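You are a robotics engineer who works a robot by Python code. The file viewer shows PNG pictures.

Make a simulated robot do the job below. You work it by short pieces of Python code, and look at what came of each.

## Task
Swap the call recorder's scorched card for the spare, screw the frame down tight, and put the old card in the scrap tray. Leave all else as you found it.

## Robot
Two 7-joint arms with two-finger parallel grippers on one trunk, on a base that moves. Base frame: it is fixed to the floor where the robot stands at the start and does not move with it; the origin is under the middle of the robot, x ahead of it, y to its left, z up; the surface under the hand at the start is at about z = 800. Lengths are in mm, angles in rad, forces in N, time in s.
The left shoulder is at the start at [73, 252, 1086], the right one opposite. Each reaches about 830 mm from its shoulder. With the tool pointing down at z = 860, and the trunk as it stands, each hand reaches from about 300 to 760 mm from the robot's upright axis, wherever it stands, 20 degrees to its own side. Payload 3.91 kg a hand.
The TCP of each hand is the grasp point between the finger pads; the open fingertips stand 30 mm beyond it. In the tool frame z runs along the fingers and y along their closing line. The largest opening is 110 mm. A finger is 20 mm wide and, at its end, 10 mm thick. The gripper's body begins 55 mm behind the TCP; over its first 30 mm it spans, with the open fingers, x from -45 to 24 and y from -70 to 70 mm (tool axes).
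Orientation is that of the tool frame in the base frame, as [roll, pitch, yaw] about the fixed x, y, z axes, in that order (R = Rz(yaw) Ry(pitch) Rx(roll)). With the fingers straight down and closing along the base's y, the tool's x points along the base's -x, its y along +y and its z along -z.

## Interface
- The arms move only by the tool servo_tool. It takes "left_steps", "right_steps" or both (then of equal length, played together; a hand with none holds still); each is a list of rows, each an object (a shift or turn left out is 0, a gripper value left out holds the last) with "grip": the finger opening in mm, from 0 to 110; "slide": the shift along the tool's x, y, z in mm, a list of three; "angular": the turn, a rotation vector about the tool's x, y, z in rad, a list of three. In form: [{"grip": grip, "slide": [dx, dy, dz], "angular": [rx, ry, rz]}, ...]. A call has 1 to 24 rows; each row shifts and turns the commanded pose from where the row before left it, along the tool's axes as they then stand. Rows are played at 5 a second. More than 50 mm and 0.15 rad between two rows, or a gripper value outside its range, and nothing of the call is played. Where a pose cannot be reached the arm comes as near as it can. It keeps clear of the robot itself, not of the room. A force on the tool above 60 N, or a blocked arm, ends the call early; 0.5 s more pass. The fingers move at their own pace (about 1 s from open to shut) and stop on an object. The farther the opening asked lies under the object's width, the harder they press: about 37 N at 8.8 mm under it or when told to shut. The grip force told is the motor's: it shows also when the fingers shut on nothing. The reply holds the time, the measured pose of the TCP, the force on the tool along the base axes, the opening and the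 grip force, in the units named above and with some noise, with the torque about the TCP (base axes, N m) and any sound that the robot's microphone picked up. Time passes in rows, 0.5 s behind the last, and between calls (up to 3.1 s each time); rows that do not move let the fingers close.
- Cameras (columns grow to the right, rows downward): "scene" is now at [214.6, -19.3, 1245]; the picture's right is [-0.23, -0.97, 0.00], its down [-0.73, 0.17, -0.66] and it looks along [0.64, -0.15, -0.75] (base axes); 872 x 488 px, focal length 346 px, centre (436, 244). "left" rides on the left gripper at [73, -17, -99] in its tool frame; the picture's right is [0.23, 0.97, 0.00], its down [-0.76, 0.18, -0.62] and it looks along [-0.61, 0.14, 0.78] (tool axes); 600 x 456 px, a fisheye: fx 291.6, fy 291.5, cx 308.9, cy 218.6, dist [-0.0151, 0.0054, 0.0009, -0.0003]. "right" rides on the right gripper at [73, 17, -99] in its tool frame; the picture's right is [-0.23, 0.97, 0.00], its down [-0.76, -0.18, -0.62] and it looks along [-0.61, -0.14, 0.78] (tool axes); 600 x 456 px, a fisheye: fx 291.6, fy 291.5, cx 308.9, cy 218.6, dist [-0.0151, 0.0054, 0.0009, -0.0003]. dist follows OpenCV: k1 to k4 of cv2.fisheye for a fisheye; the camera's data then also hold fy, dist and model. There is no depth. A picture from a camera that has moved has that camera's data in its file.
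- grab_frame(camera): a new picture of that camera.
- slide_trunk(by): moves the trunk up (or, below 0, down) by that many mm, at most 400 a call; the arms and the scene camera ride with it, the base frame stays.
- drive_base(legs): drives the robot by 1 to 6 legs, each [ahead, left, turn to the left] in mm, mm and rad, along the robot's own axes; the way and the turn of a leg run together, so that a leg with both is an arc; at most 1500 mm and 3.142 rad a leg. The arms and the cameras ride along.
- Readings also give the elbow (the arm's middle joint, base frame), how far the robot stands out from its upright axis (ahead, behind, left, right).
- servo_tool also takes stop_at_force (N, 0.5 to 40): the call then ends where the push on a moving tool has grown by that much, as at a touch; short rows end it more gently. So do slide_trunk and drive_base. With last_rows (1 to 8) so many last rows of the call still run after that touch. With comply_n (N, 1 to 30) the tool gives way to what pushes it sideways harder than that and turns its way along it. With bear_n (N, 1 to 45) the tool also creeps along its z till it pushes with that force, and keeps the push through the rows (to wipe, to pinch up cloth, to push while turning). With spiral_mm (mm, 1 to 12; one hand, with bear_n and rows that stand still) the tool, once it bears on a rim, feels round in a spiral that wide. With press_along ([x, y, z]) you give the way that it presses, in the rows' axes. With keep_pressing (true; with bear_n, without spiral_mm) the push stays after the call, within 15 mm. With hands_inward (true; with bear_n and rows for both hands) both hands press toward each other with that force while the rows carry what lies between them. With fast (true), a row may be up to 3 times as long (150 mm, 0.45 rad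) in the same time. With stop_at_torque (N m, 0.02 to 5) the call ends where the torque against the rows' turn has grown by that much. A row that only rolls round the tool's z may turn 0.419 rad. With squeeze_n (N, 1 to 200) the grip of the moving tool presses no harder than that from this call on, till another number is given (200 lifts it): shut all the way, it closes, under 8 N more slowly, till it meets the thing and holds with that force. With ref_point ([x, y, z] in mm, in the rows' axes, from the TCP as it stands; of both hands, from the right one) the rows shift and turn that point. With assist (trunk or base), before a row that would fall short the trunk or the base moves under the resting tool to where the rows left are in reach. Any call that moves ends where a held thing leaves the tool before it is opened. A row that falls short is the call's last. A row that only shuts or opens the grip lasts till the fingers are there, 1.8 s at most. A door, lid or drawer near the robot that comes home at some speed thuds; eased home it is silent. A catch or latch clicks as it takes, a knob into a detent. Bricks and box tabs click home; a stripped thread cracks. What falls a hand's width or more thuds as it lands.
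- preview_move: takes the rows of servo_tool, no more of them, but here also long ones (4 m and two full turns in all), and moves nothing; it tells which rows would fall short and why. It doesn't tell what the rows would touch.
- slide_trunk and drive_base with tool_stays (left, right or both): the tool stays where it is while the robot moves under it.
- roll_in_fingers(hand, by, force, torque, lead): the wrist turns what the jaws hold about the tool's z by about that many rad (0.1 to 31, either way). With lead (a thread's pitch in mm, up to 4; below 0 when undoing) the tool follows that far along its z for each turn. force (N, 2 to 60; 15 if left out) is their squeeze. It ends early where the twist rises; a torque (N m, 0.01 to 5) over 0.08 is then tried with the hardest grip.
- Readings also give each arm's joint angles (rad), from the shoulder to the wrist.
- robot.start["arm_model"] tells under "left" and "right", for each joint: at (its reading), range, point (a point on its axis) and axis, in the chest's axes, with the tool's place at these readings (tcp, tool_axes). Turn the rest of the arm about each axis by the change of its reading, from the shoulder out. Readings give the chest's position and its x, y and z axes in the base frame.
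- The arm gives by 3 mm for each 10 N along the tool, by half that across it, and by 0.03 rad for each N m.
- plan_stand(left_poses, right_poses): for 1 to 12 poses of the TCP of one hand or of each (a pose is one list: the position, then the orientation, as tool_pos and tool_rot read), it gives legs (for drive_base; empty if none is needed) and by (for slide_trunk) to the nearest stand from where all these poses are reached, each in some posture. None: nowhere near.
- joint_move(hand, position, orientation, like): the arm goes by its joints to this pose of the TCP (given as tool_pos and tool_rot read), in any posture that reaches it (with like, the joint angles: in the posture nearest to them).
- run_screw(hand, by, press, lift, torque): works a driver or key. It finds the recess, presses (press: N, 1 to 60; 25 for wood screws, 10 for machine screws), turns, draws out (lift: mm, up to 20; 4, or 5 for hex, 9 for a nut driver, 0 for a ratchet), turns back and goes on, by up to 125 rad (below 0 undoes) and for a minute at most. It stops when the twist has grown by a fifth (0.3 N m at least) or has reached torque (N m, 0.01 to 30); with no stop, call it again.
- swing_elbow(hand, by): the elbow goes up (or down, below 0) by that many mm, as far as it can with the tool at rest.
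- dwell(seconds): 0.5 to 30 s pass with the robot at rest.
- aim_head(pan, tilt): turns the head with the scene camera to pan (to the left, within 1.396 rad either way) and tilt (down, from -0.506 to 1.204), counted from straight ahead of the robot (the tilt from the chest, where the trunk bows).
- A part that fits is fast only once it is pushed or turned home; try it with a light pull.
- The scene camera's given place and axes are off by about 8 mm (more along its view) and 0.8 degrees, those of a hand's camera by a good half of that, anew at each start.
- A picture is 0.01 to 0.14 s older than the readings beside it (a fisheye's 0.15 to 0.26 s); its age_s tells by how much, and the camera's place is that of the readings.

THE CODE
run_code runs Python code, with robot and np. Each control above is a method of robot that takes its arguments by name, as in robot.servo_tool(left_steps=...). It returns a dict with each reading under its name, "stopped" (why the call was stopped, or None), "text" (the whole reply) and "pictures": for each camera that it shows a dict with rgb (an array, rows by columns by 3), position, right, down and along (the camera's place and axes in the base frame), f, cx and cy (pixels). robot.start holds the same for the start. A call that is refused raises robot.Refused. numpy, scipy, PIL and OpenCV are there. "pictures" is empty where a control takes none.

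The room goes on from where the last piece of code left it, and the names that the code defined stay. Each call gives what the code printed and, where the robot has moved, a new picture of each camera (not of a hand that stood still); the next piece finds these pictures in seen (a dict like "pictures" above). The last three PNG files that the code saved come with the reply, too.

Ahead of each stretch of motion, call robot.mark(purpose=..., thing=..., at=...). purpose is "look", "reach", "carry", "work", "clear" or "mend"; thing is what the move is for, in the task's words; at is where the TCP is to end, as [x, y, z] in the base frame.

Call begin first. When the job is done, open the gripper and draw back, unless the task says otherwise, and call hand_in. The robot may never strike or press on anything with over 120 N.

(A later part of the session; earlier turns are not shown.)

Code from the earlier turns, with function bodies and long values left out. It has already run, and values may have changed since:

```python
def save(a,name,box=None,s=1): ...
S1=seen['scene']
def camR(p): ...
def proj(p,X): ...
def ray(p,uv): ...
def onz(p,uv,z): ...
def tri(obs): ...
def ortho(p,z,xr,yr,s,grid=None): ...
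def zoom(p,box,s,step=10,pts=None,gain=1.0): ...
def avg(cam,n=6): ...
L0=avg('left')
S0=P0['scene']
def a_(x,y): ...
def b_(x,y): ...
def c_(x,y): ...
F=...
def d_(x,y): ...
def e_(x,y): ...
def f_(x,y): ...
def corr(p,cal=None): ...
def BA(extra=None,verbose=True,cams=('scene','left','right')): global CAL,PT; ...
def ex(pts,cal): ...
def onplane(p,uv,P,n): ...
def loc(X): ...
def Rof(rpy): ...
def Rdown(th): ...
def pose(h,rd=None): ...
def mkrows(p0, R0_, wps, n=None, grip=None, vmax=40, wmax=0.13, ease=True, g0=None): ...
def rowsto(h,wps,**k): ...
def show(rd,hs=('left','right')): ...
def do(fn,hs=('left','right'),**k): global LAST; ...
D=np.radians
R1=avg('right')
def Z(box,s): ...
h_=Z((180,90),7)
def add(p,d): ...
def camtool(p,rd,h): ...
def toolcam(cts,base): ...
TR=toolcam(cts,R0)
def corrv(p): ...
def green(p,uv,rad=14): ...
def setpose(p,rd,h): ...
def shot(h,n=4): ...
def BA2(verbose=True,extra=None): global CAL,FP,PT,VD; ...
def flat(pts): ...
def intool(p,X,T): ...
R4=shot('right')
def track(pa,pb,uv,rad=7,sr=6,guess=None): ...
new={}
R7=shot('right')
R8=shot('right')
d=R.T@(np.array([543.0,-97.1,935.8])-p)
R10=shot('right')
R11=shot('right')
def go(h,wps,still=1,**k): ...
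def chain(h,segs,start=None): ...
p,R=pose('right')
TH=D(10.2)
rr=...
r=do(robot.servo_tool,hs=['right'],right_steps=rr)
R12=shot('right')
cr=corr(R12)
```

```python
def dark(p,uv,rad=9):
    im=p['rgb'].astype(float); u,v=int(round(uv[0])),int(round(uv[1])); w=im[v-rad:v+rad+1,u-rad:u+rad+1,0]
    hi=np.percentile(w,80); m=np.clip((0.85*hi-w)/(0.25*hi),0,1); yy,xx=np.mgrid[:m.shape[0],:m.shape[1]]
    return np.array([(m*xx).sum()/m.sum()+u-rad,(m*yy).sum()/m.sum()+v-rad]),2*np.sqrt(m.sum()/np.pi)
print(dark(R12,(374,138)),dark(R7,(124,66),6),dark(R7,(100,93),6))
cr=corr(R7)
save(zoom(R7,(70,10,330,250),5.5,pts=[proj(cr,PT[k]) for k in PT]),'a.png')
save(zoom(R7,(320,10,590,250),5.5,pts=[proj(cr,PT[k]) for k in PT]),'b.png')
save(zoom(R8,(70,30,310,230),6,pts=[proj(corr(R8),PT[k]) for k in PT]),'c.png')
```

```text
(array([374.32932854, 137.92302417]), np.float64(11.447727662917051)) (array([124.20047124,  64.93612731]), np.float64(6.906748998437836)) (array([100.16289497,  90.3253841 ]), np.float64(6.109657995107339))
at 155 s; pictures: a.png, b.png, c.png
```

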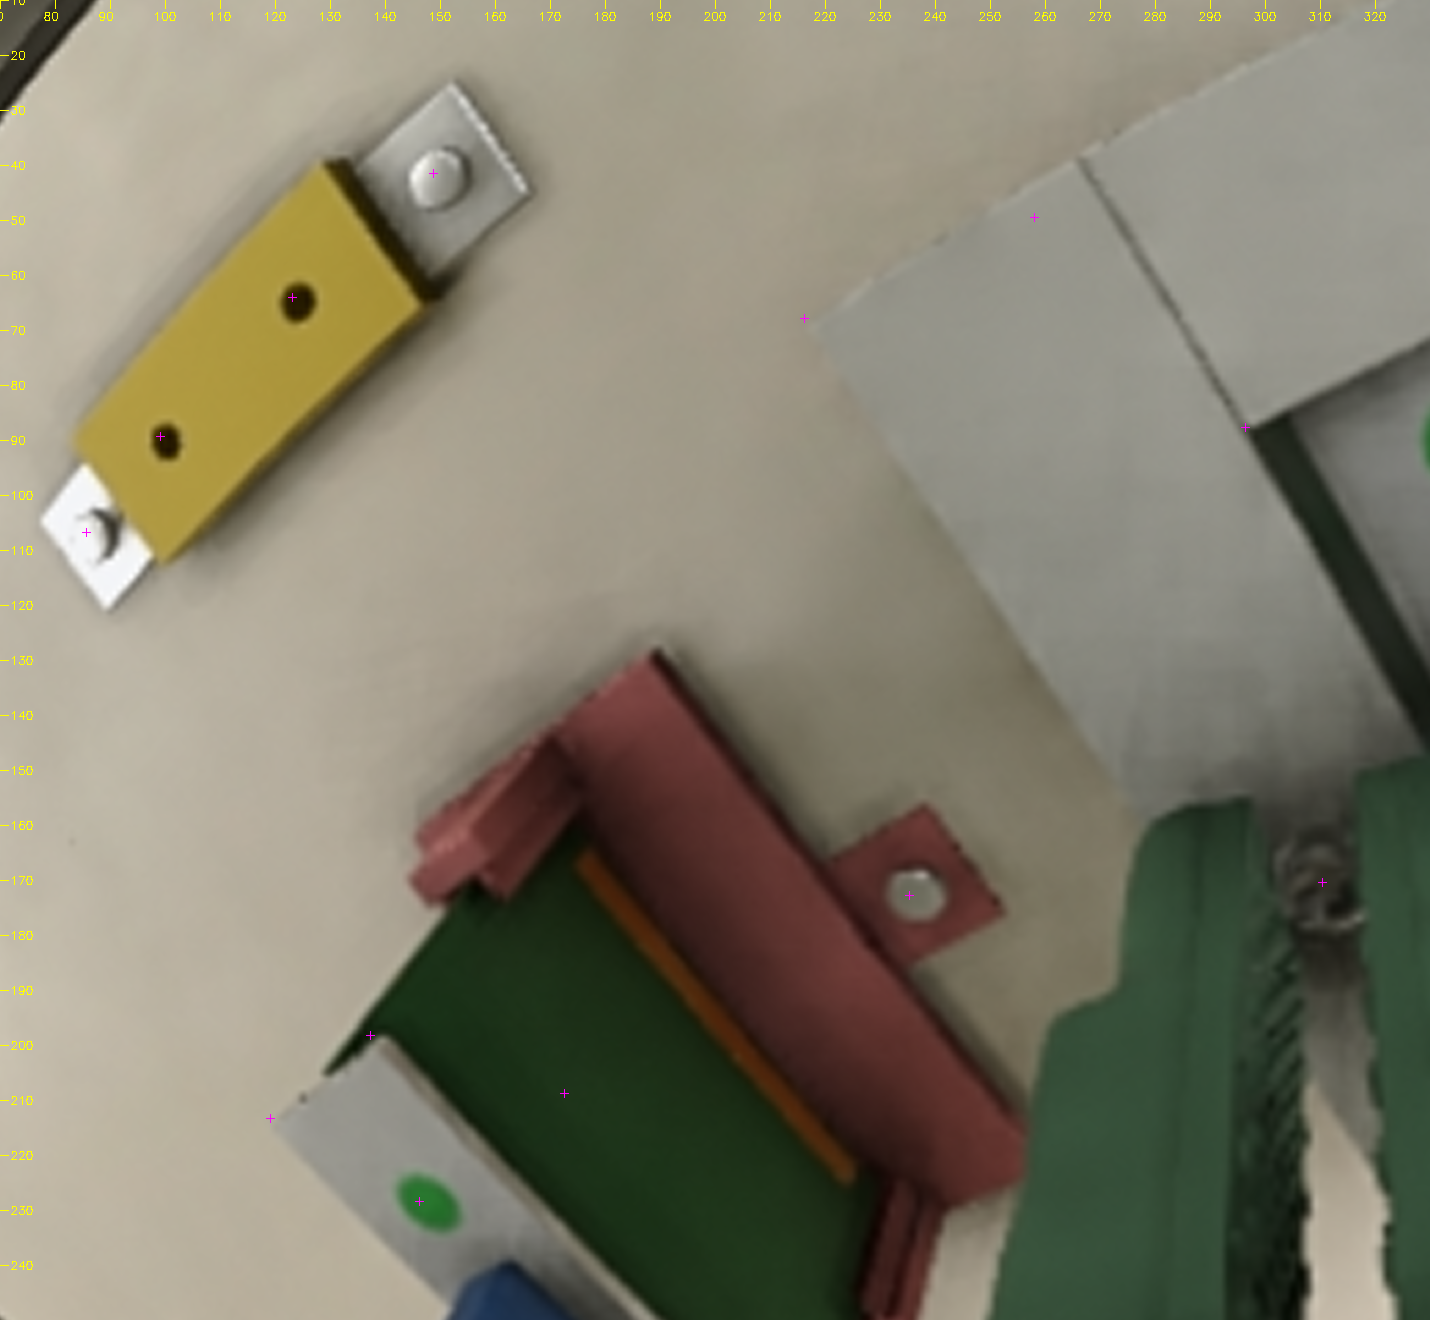

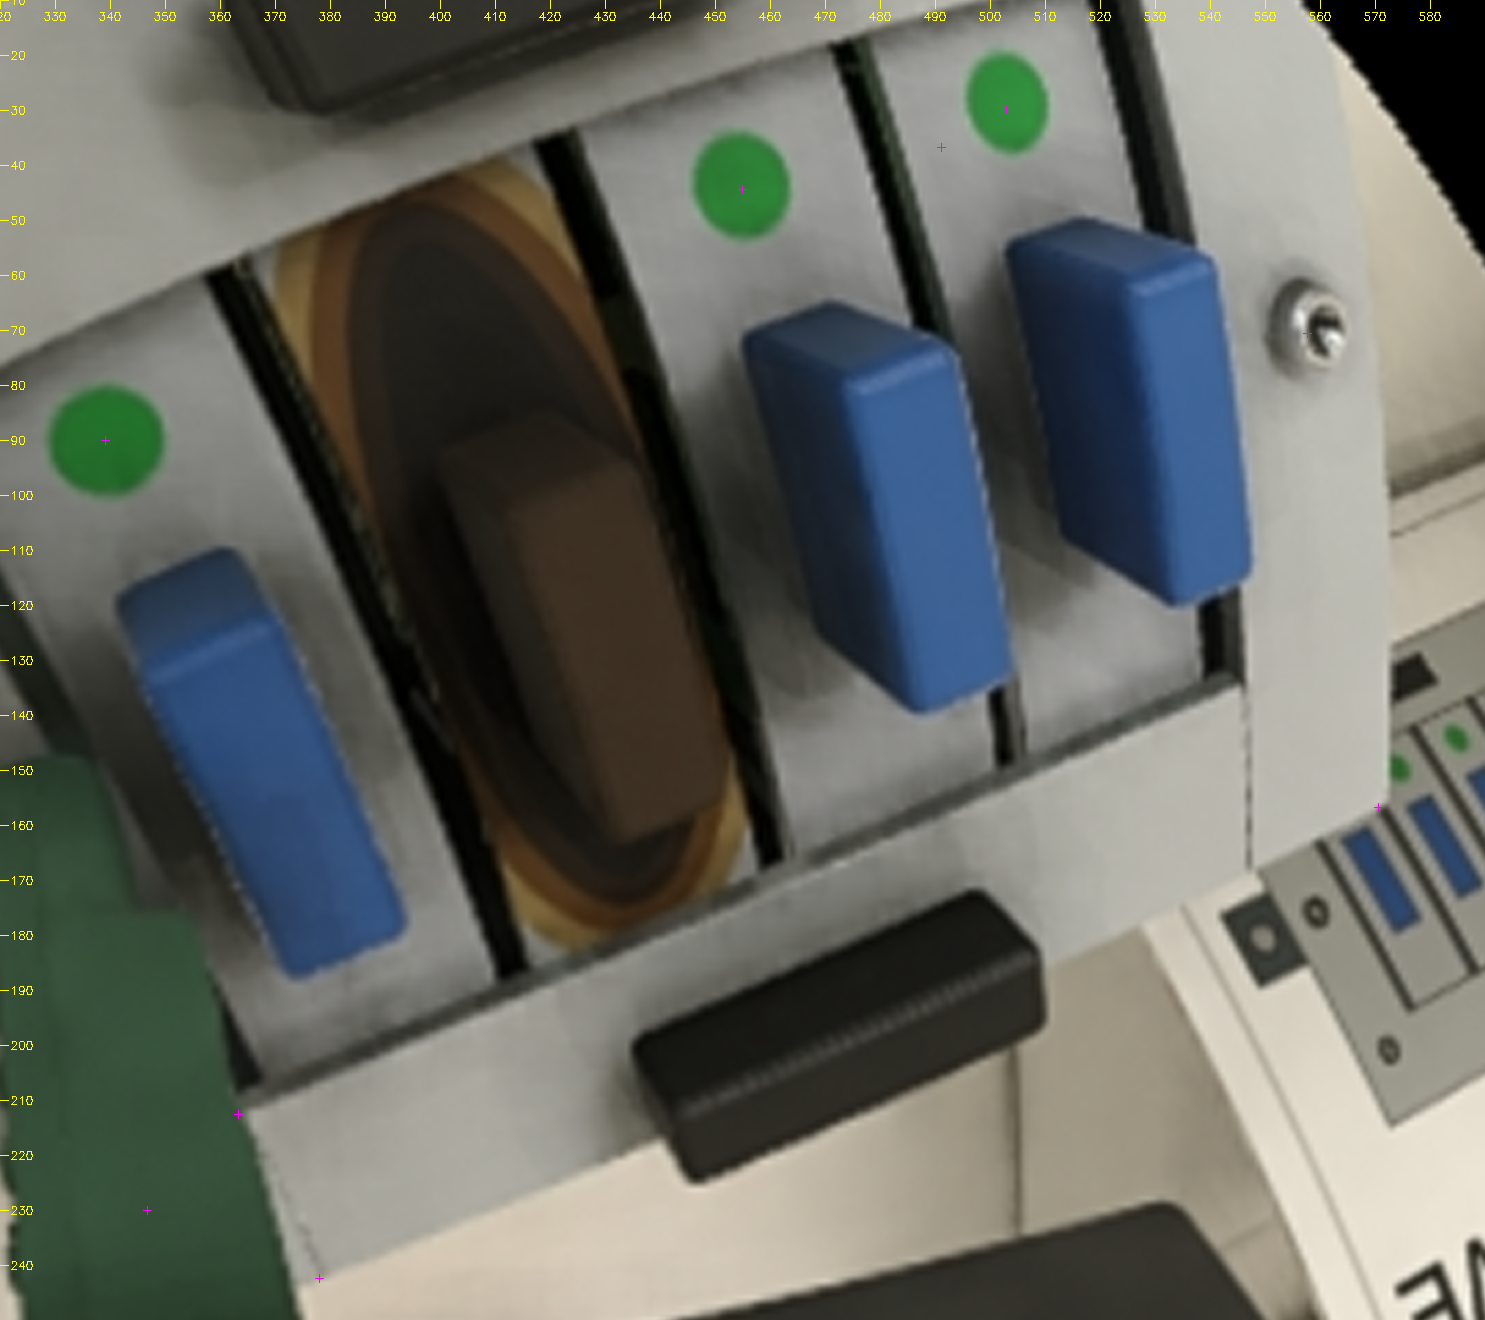

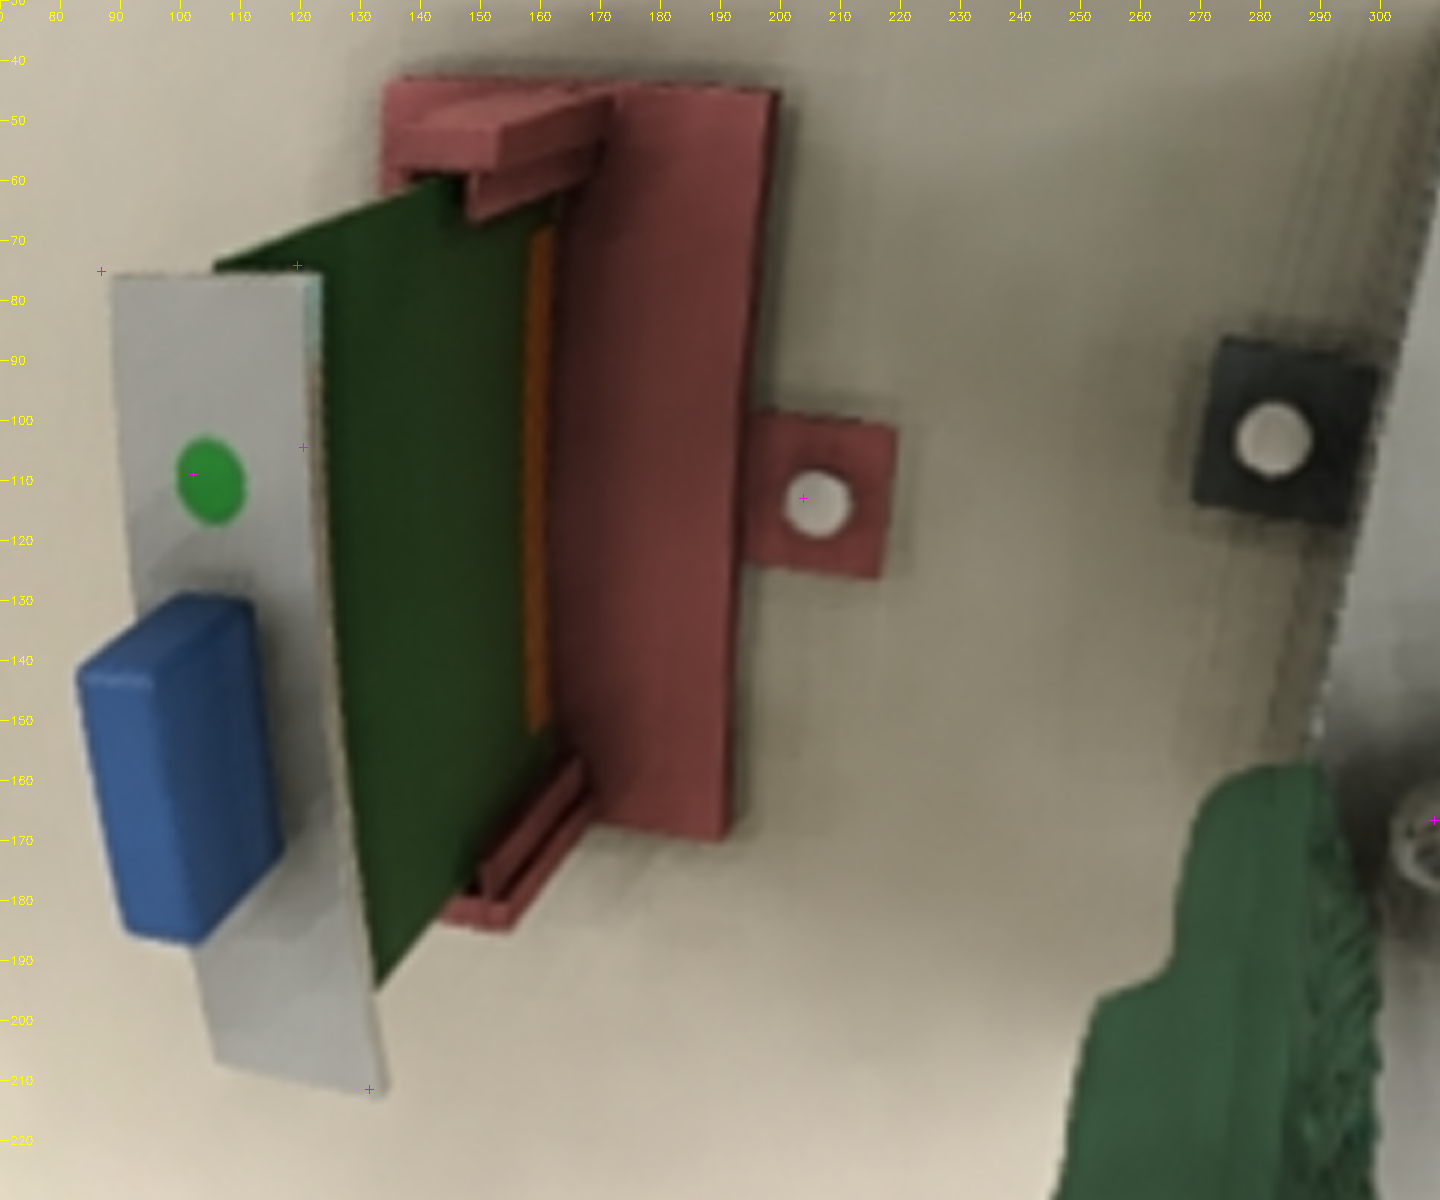

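```python
g=Z((70,10),5.5); g2=Z((320,10),5.5); g3=Z((70,30),6); g4=Z((260,20),4.5); g5=Z((250,110),9)
add(R7,dict(hole1=(124.2,64.9),hole2=(100.2,90.3),boltY1=g(439,178),boltS1=g(916,894),ledS=green(R7,(148,228),9),sFL=g(381,1037),sFR=g(272,1123),winFR=g(1249,428),
   led4=green(R7,(339,90),14),led2=green(R7,(455,44),13),led1=green(R7,(503,29),12),scrL=g2(1308,328),cBL=g2(1389,806),winBL=g2(1245,682),seamBL=g2(1250,868),scrR=(310.4,169.4)))
add(R8,dict(ledS=green(R8,(105,110),10),boltS1=g3(818,503),sFL=g3(305,274),sFR=g3(110,275),sBL=g3(378,1096),sBR=g3(215,1062),led4=green(R8,(381.6,126),13),led2=green(R8,(475.6,156.4),10),led1=green(R8,(509.5,170),9),
   winFR=g4(444,361),winBR=g4(262,931),cFR=g4(256,55),cFL=g4(1408,559),pinL=g4(1312,643),winFL=g4(1239,657),scrL=g4(1172,891)))
add(R12,dict(hole1=(374.35,137.9),hole2=g5(546,361),boltY2=g5(108,438)))
add(L0,dict(winFL=b_(1033,396),winBL=b_(1062,845)))
add(S0,dict(winFL=a_(308,777),winBL=a_(197,431)))
add(S1,dict(winFL=d_(348,424),winBL=d_(404,171),seamBL=d_(416,99)))
add(R1,dict(sBR=h_(1196,1179)))
add(R4,{k:v for k,v in new.items()})
def flat(pts):
    z=np.array([pts[k][2] for k in ['cFL','cFR','cBR','cBL','winFR','winBR','seamBR','winFL','winBL','seamBL']]); return (z-z.mean())/0.3
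for p in (R7,R8,R12): p['loose']=1.5
BA2(extra=flat)
for k in ['hole2','hole1']: print(k,intool(R12,PT[k],TR).round(2))
print('scr',intool(R7,PT['scrR'],TR).round(2),intool(R4,PT['scrR'],TR).round(2),intool(R4,PT['winFR'],TR).round(2))
ct=corr(TR)
for z in (28,30,36,38,40,42): print(z,proj(ct,[0,0,z]).round(1),proj(ct,[2.5,0,z]).round(1))
```

```text
scene [ 1.6 -0.9 10.9] [ 0.18  0.85 -0.13]
left [1.3 0.9 7.8] [-0.4   0.2  -0.16]
right [-2.2  1.6  7.9] [-0.14  0.33  0.55]
finger [ 9.68 29.95  0.86] [[0.1, 0.0], [0.3, -0.0], [-0.2, 0.4], [0.1, -0.1], [-0.1, -0.0], [-0.3, -0.0], [-0.2, -0.2], [0.2, 0.1], [0.0, 0.2]]
scrL [516.5  48.  905.2] sd [0.4 0.4 0.7] [0.4, 0.2, 0.3, 0.5, 0.4, 0.7]
scrR [543.1 -97.7 905.1] sd [0.2 0.2 0.7] [0.1, 0.4, 0.3, 0.6, 0.4, 0.1, 0.2, 0.3, 0.9, 0.4]
pinL [472.2  40.1 903.5] sd [0.4 0.4 0.7] [0.1, 0.1, 0.1, 0.3, 0.3]
pinR [587.3 -89.6 903.6] sd [0.3 0.3 0.7] [0.1, 0.2, 0.1, 0.2, 0.3, 0.3, 0.1, 0.2]
led1 [494.3  14.5 899.2] sd [0.3 0.3 0.7] [0.1, 0.2, 0.1, 0.1, 0.2, 0.1]
led2 [499.7 -14.8 899.1] sd [0.2 0.3 0.7] [0.1, 0.2, 0.1, 0.2, 0.7, 0.3, 0.3, 0.0, 0.3]
led4 [510.3 -73.9 899.2] sd [0.2 0.2 0.6] [0.2, 0.3, 0.1, 0.2, 0.4, 0.3, 0.1, 0.0, 0.2]
cFL [450.9  48.7 903. ] sd [0.4 0.4 0.7] [1.0, 0.6, 0.4, 0.7, 0.6]
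cFR [ 482.1 -120.9  902.9] sd [0.3 0.2 0.7] [0.2, 0.4, 1.4, 0.6, 1.9, 0.7, 0.4]
cBR [607.9 -98.1 903.4] sd [0.3 0.3 0.7] [0.7, 0.1, 0.3, 0.4, 0.1, 0.2, 0.3]
bFL [454.6  46.5 799.6] sd [0.6 0.5 1.2] [0.3, 0.1, 0.3, 0.2]
bFR [ 484.6 -118.6  799.7] sd [0.7 0.5 1.2] [0.1, 0.3, 0.4]
hole1 [ 444.1 -225.5  807.5] sd [0.3 0.3 0.8] [0.2, 0.1, 0.1, 0.0, 0.2, 0.3, 0.2, 0.2]
hole2 [ 450.5 -260.9  807.5] sd [0.4 0.4 0.8] [0.1, 0.3, 0.1, 0.1, 0.2, 0.2, 0.0]
ledS [ 558.1 -224.4  886.4] sd [0.5 0.5 0.9] [0.2, 0.4, 0.1, 0.4, 0.2, 0.6]
cBL [576.9  71.5 903.4] sd [0.5 0.5 0.7] [0.8, 0.2, 0.4]
boltL [512.9  69.7 803.8] sd [0.9 0.6 1.2] [0.4, 0.5]
boltS1 [ 577.8 -176.8  803.8] sd [0.5 0.4 1. ] [0.2, 0.2, 0.3, 0.4, 0.2, 0.5]
boltS2 [ 592.7 -259.9  803.7] sd [1.1 0.6 1.2] [0.2, 0.2]
boltY1 [ 439.  -196.9  803.4] sd [0.4 0.4 0.9] [0.1, 0.1, 0.2, 0.1, 0.1]
boltY2 [ 455.7 -289.4  803.5] sd [0.5 0.5 1. ] [0.3, 0.1, 0.5, 0.7, 0.2]
sFL [ 534.6 -215.4  885.3] sd [0.4 0.4 0.9] [0.2, 0.1, 0.2, 0.5, 0.6]
sFR [ 539.3 -240.7  885.4] sd [0.5 0.5 0.9] [0.2, 0.4, 0.5, 0.2]
sBL [ 629.9 -197.9  887.1] sd [1.1 0.5 1.2] [0.1, 0.2, 0.2, 0.3, 0.3]
winFR [502.9 -91.3 903.6] sd [0.2 0.2 0.6] [0.2, 0.2, 0.2, 0.5, 0.3, 0.2, 0.3, 0.3]
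winBR [578.  -77.9 903.5] sd [0.3 0.2 0.7] [0.3, 0.4, 0.1, 0.2, 0.5, 0.2, 0.1]
seamBR [603.7 -73.4 903.3] sd [0.3 0.3 0.7] [0.3, 0.2, 0.4, 0.3, 0.4]
winBL [555.7  41.7 903.6] sd [0.4 0.4 0.7] [0.3, 0.2, 0.2, 0.2]
seamBL [580.4  46.9 903.4] sd [0.5 0.5 0.7] [0.2, 0.4]
sBR [ 636.7 -224.   885. ] sd [2.6 1.9 2.7] [0.0, 0.0]
winFL [481.4  28.1 903.4] sd [0.4 0.4 0.7] [0.1, 0.3, 0.1, 0.2]
view dev [[0.0, 0.1, -0.2, 0.9, 0.7, -0.2], [0.0, 0.0, 0.0, -0.2, 0.1, -0.1], [0.1, 0.3, -0.1, -1.2, 1.8, 0.5], [0.6, 0.2, -0.1, -1.0, 0.8, -0.8], [0.2, 0.2, -0.1, 0.6, -2.2, 1.2], [-0.2, -0.0, -0.4, 0.8, -1.9, 0.1], [-0.6, -0.4, 0.4, 0.4, -0.2, 0.7], [0.2, -0.1, -0.3, -2.8, 3.1, 1.1], [-0.4, 0.2, -0.2, -0.2, -0.3, -0.5], [0.0, -0.4, 0.3, 0.4, 0.2, -0.3], [0.2, -0.1, 0.2, 0.0, 0.5, 0.0], [-0.1, -0.5, -0.2, 1.2, -0.1, -0.1]]
hole2 [-0.22 -0.06 52.88]
hole1 [-0.32 35.88 52.82]
scr [-0.06 -0.31 29.83] [ 0.61  0.11 29.52] [ 13.83 -38.43  31.2 ]
28 [311.5 171.8] [310.3 167.3]
30 [311.4 169.7] [310.3 165.3]
36 [311.2 164. ] [310.1 159.7]
38 [311.2 162.1] [310.  157.9]
40 [311.1 160.3] [310.  156.1]
42 [311.  158.6] [309.9 154.4]
at 155 s; pictures: none, as the robot has not moved
```

```python
rr=[{'slide':[-0.1,0.25,5]},{'slide':[-0.1,0,4]}]+[{'slide':[0,0,2]}]*3+[{'slide':[0,0,1.2]}]*5+[{},{}]
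r=do(robot.servo_tool,hs=['right'],right_steps=rr,stop_at_force=3)
R13=shot('right'); rd13=r; cr=corr(R13)
save(zoom(R13,(250,120,400,220),9,gain=1.2,pts=[proj(cr,PT[k]) for k in PT]),'b.png')
```

```text
t 157.9 stopped: None
right [ 449.9 -259.8  839. ] th 10.3 z [-0.003 -0.002 -1.   ] F [0.5, -0.1, 0.4] T [-0.02, -0.02, 0.0] grip 8.2 24.8 q [1.892, 0.991, -1.494, 2.058, -1.719, 1.536, -2.257]
  > right joints allow a turn about the tool's z of: [5.236, -0.698]
at 158 s; pictures: scene, right, b.png
```

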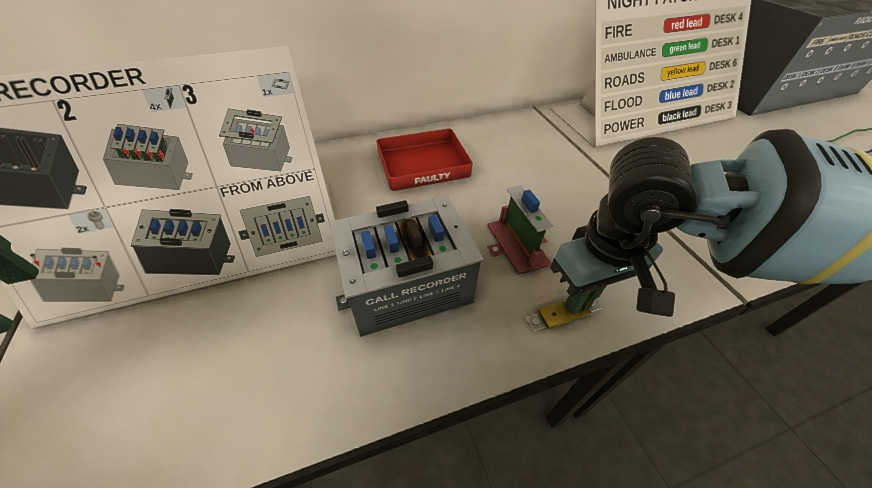

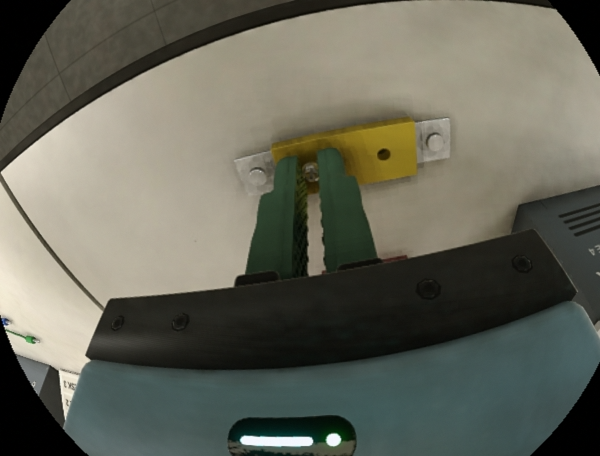

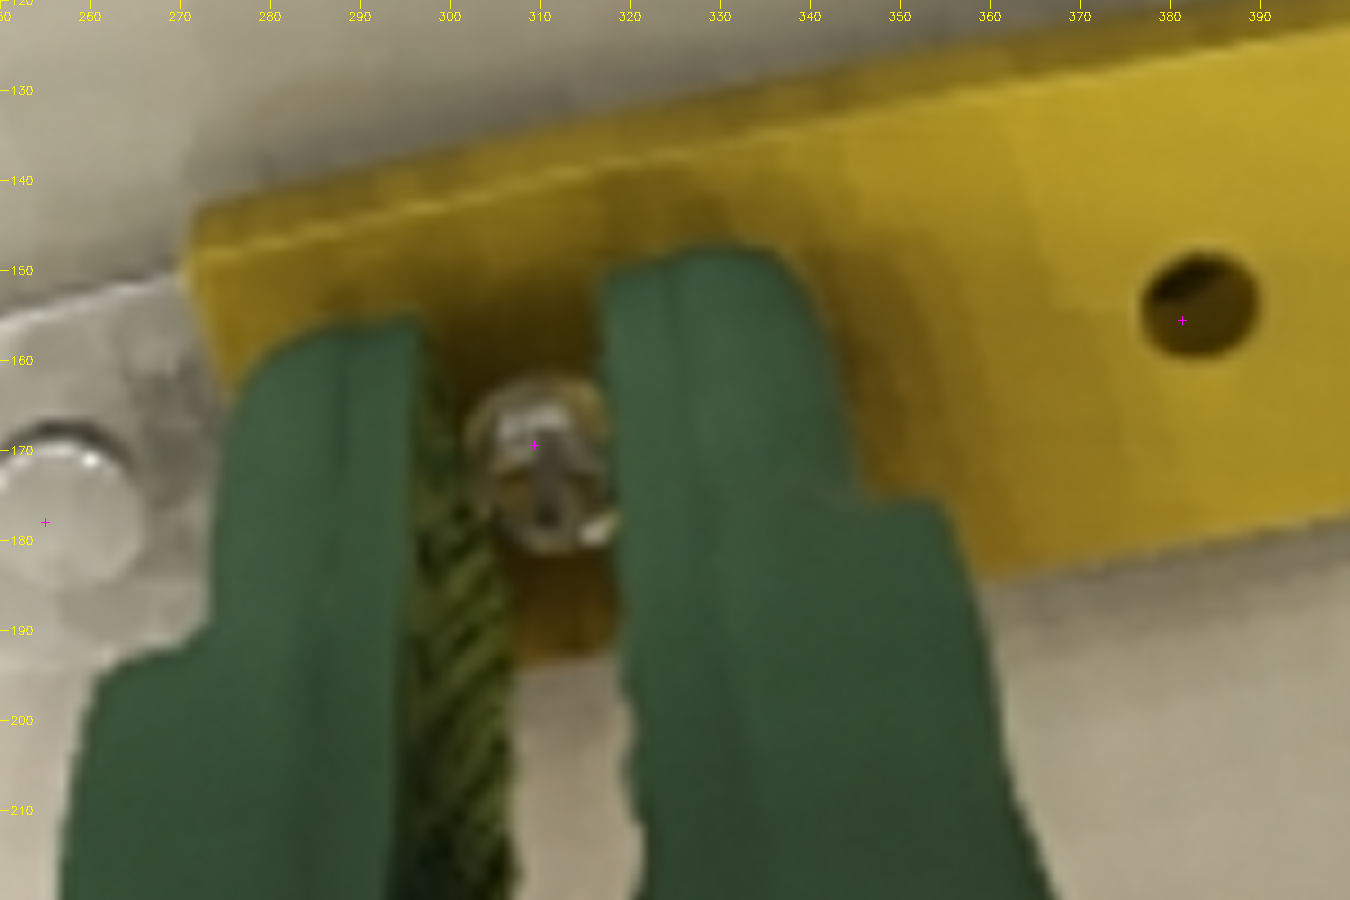

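```python
HOLE2_TCP=pose('right')[0].copy()
robot.mark(purpose="clear",thing="right screw in the screw rest",at=[450,-260,870])
p,R=pose('right')
rr=[{'grip':17}]+chain('right',[([(p+[0,0,8],R)],dict(n=1)),([(p+[0,0,30],R)],dict(n=1))])
rest=mkrows(p+[0,0,30],R,[((456,-240,925),Rdown(D(2))),((475,-160,975),Rdown(D(-20))),((505,0,982),Rdown(D(-62))),((516.5,44,968),Rdown(D(-77)))],vmax=36,wmax=0.14,ease=False)
rest+=chain('right',[([((516.5,48,955),Rdown(D(-79.8)))],dict(n=1)),([((516.5,48,948),Rdown(D(-79.8)))],dict(n=1))],start=(np.array([516.5,44,968]),Rdown(D(-77))))+[{},{}]
print(len(rr),len(rest),robot.preview_move(right_steps=rr+rest)['text'])
robot.mark(purpose="reach",thing="left screw of the frame",at=[516.5,48,935.3])
r=do(robot.servo_tool,hs=['right'],right_steps=rr+rest)
R14=shot('right'); rd14=r; cr=corr(R14)
save(zoom(R14,(180,90,450,290),5.5,gain=1.2,pts=[proj(cr,PT[k]) for k in PT]),'b.png')
```

```text
3 16 every row is in reach
t 162.1 stopped: None
right [519.2  46.5 948.8] th -79.7 z [ 0.001 -0.001 -1.   ] F [0.6, 1.0, 0.3] T [0.01, 0.01, 0.02] grip 16.7 0.1 q [2.189, 0.051, -1.504, 1.342, -1.511, 1.658, -0.452]
  > right joints allow a turn about the tool's z of: [3.491, -2.443]
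at 162 s; pictures: scene, right, b.png
```

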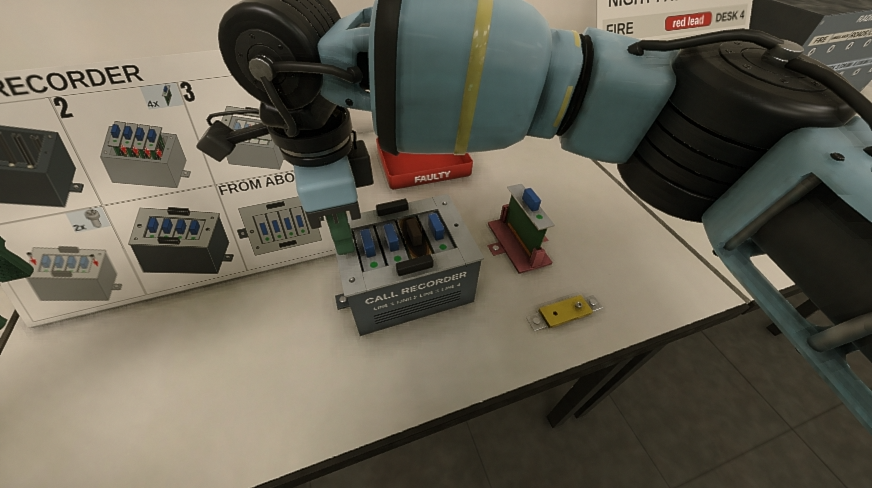

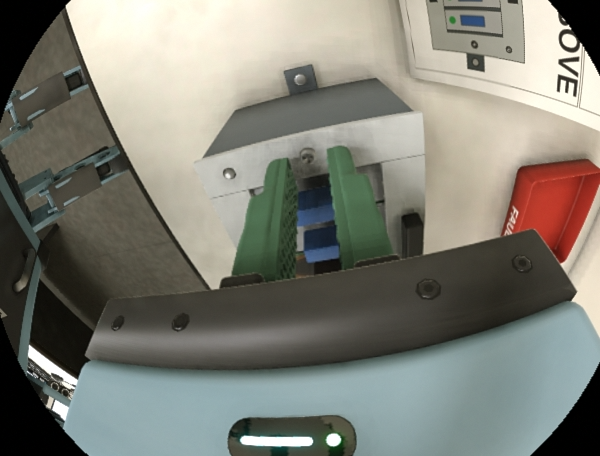

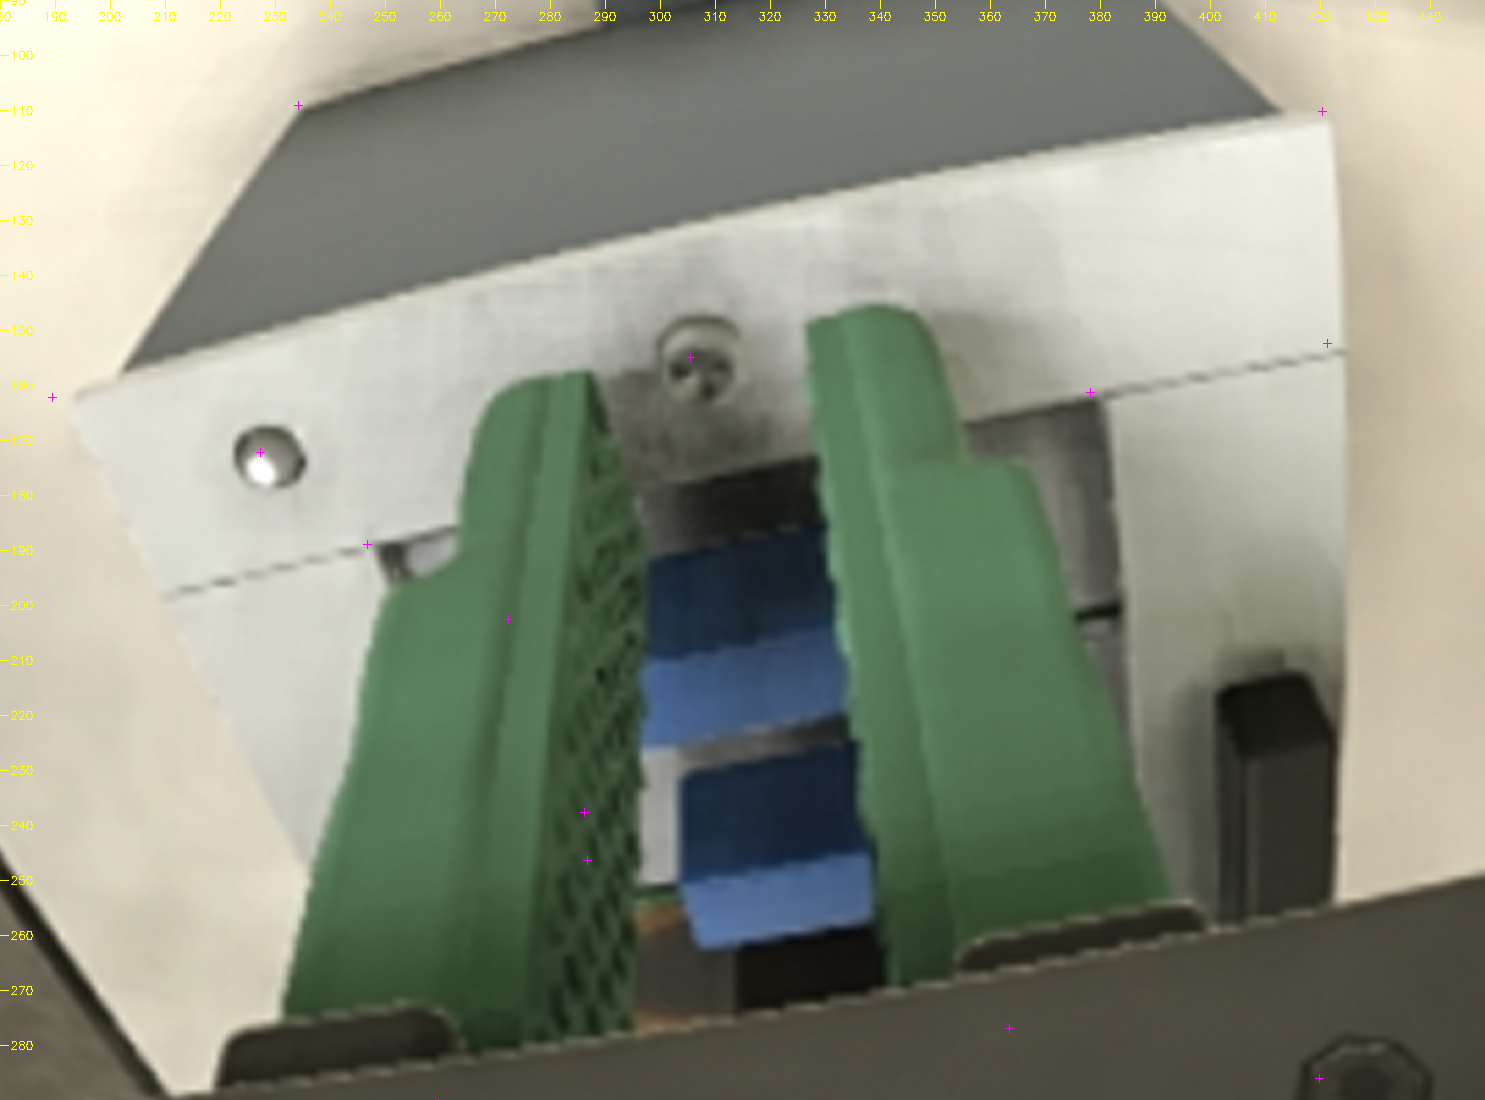

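```python
g=Z((180,90),5.5)
add(R14,dict(scrL=g(700,361),pinL=g(269,457),winFL=g(375,545),winBL=g(1105,397),seamBL=g(1346,352),cBL=g(1331,120),cFL=g(72,402),bFL=g(302,110)))
R14['loose']=2
add(R13,dict(hole1=dark(R13,(383,154),10)[0]))
import time; t0=time.time()
BA2(extra=flat,verbose=False); print(time.time()-t0)
for k in ['scrL','pinL','winFL','winBL']: print(k,PT[k].round(1),intool(R14,PT[k],TR).round(2),(proj(corrv(R14),PT[k])-[uv for p,uv in F[k] if p is R14][0]).round(2))
print('R4',intool(R4,PT['winFR'],TR).round(2),'R7',intool(R7,PT['scrR'],TR).round(2),intool(R7,PT['winFR'],TR).round(2))
```

```text
scene [ 1.5 -0.9 11.1] [ 0.16  0.89 -0.06]
left [1.4 1.5 8.2] [-0.35  0.15 -0.07]
right [-2.1  1.7  8. ] [-0.1   0.26  0.63]
finger [ 9.67 29.95  0.85] [[0.2, 0.2], [0.4, 0.1], [-0.2, 0.2], [0.2, -0.3], [-0.1, 0.1], [-0.3, -0.1], [-0.1, -0.1], [0.2, 0.0], [0.1, 0.2]]
view dev [[-0.0, 0.1, -0.3, 0.9, 0.4, 0.2], [0.0, 0.0, 0.0, -0.2, 0.1, -0.0], [0.2, 0.3, -0.1, -1.0, 2.6, 0.7], [0.7, 0.1, 0.1, -0.1, 1.1, -0.8], [0.2, 0.2, -0.1, 0.6, -2.2, 1.7], [-0.2, -0.1, -0.4, 0.8, -1.9, 0.3], [-0.6, -0.4, -0.0, 0.9, -1.7, -1.3], [-0.6, -0.3, 0.3, -0.5, -0.2, 0.4], [0.2, -0.1, -0.4, -2.6, 2.9, 1.3], [-0.4, 0.2, -0.2, -0.2, -0.5, -0.5], [0.0, -0.4, 0.3, 0.4, 0.2, -0.3], [0.2, -0.1, 0.2, 0.0, 0.5, 0.0], [0.2, -0.7, -0.3, 1.6, 0.5, -0.0], [-0.2, 0.2, 0.1, -0.5, -0.5, 0.0]]
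11.993600606918335
scrL [516.7  48.1 905.3] [ 1.42 -1.49 43.26] [0.34 0.12]
pinL [472.4  40.2 903.6] [  1.54 -46.44  44.92] [0.21 0.01]
winFL [481.5  28.3 903.3] [-11.78 -39.57  45.25] [0.32 0.32]
winBL [556.2  41.7 903.5] [-11.93  36.27  44.94] [-0.24 -0.02]
R4 [ 13.88 -38.41  31.2 ] R7 [-0.06 -0.32 29.86] [40.51  3.17 31.57]
at 162 s; pictures: none, as the robot has not moved
```

```python
rr=[{'slide':[1.0,-0.8,4]},{'slide':[0.45,-0.4,4]},{'slide':[0,0,2.5]},{'slide':[0,0,1.5]},{'slide':[0,0,0.8]},{'slide':[0,0,0.5]},{},{}]
r=do(robot.servo_tool,hs=['right'],right_steps=rr,stop_at_force=4)
R15=shot('right'); cr=corr(R15)
save(zoom(R15,(180,110,450,240),5.5,gain=1.2,pts=[proj(cr,PT[k]) for k in PT]),'b.png')
save(np.hstack([zoom(R4,(285,145,340,195),13,gain=1.4),zoom(R15,(285,145,340,195),13,gain=1.2)]),'a.png')
```

```text
t 163.9 stopped: None
right [515.3  48.4 935.1] th -79.7 z [ 0.001 -0.001 -1.   ] F [-0.9, -0.5, -0.1] T [-0.03, 0.0, 0.0] grip 16.7 0.1 q [2.168, 0.051, -1.517, 1.353, -1.527, 1.639, -0.443]
  > right joints allow a turn about the tool's z of: [3.491, -2.443]
at 164 s; pictures: scene, right, b.png, a.png
```

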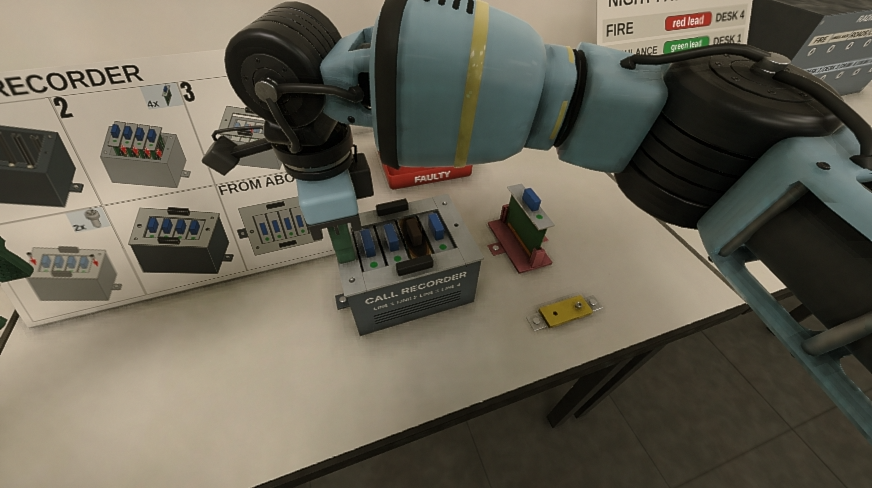

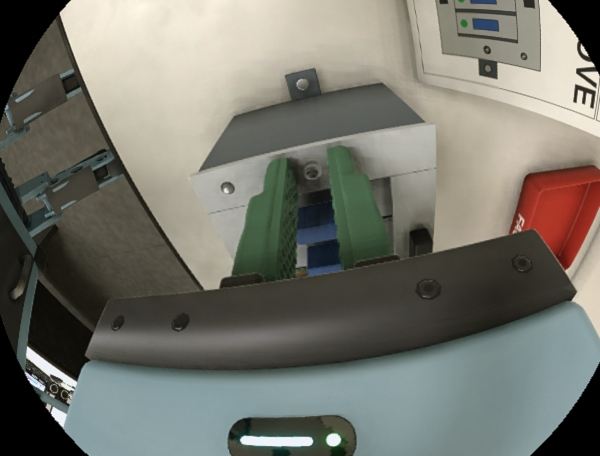

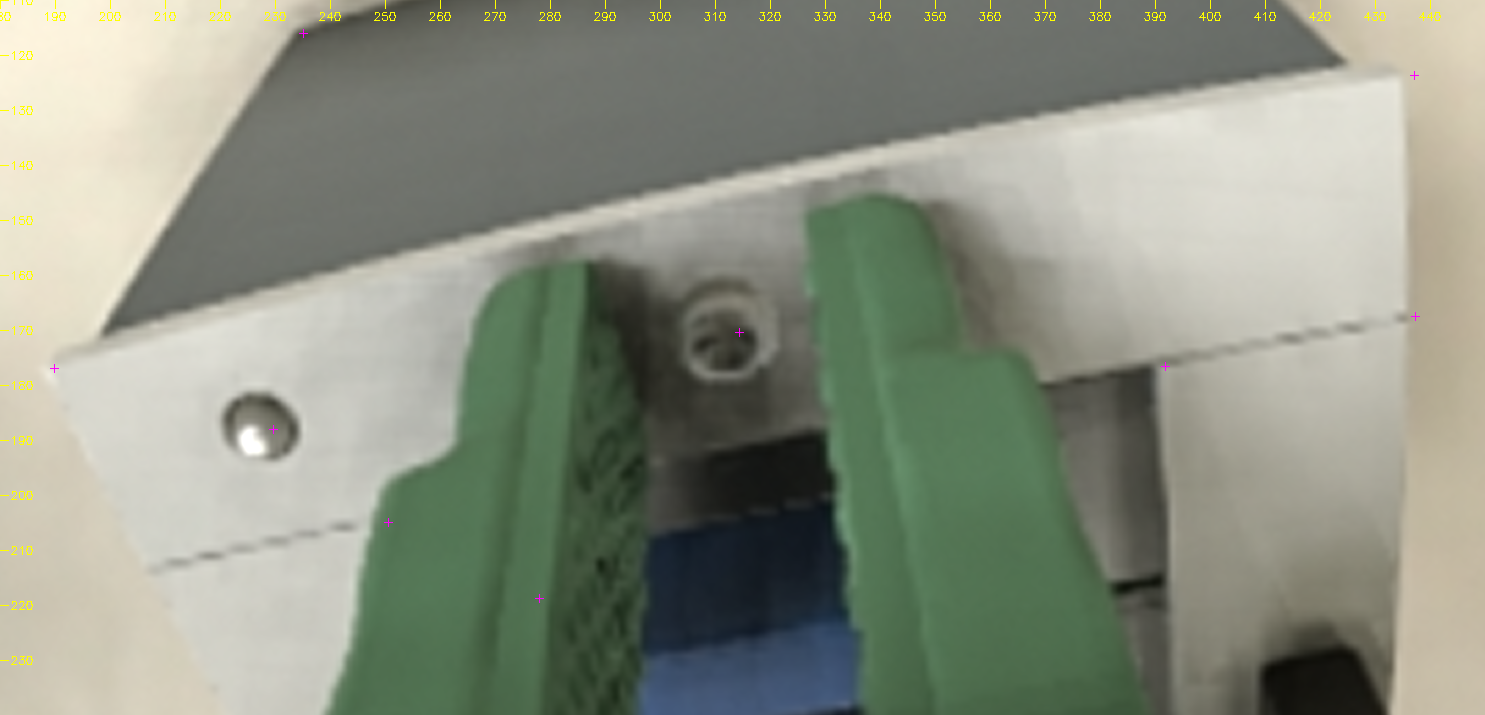

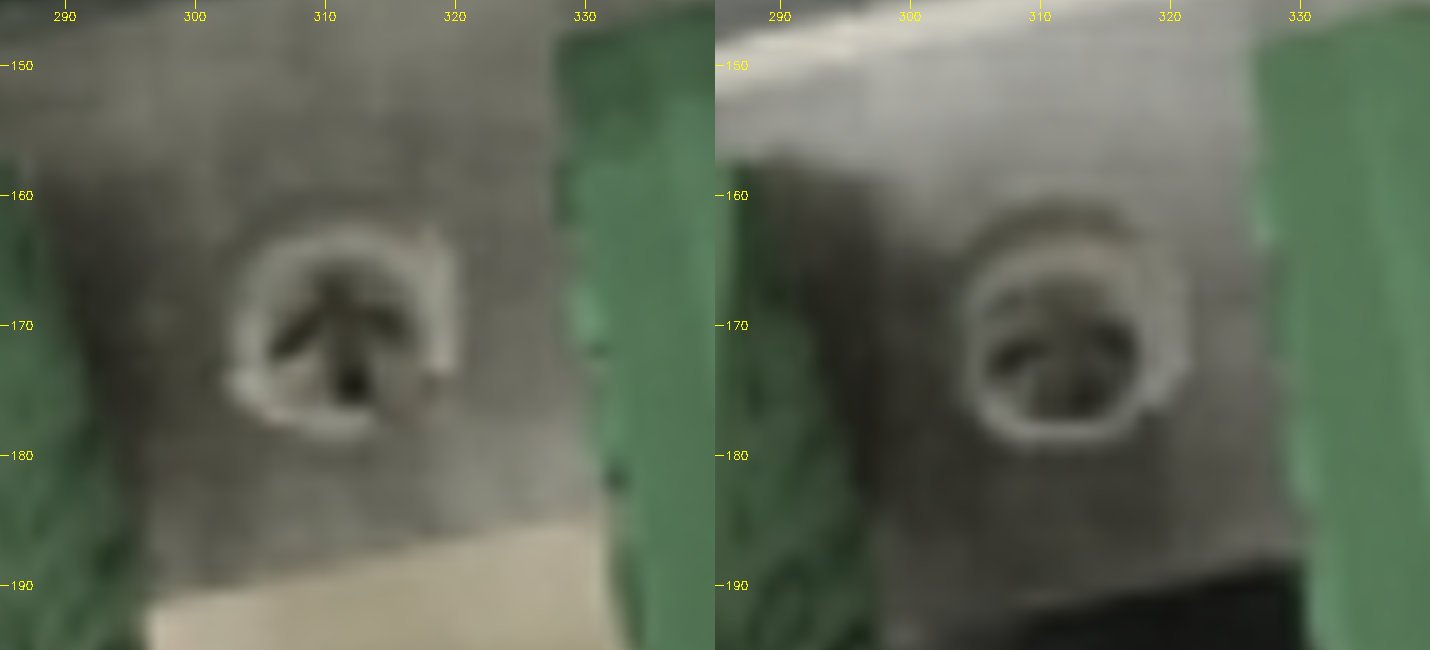

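```python
robot.mark(purpose="work",thing="left screw of the frame",at=[516.5,48,940])
r=do(robot.servo_tool,hs=['right'],right_steps=[{'slide':[0,0.6,0.1],'grip':12},{'grip':2},{},{}])
r=do(robot.roll_in_fingers,hs=['right'],hand='right',by=-31,force=25,lead=-0.15,torque=0.4)
R16=shot('right')
save(np.hstack([zoom(R10,(285,145,340,195),13,gain=1.2),zoom(R16,(285,145,340,195),13,gain=1.2)]),'a.png')
```

```text
t 165.3 stopped: None
right [515.7  48.  935.2] th -79.6 z [-0.001 -0.001 -1.   ] F [-2.8, -1.2, -0.4] T [0.02, 0.09, 0.02] grip 7.7 36.3 q [2.168, 0.051, -1.517, 1.349, -1.527, 1.641, -0.447]
  > right joints allow a turn about the tool's z of: [3.491, -2.443]
t 233.2 stopped: None
right [516.9  49.1 936.4] th 41.0 z [-0.007  0.    -1.   ] F [-0.6, 0.0, -0.4] T [-0.02, -0.01, 0.04] grip 14.9 0.2 q [2.117, 0.045, -1.438, 1.346, -1.587, 1.702, -2.553]
  > fingers rolled: -17.802
  > strokes: 7
at 233 s; pictures: scene, right, a.png
```

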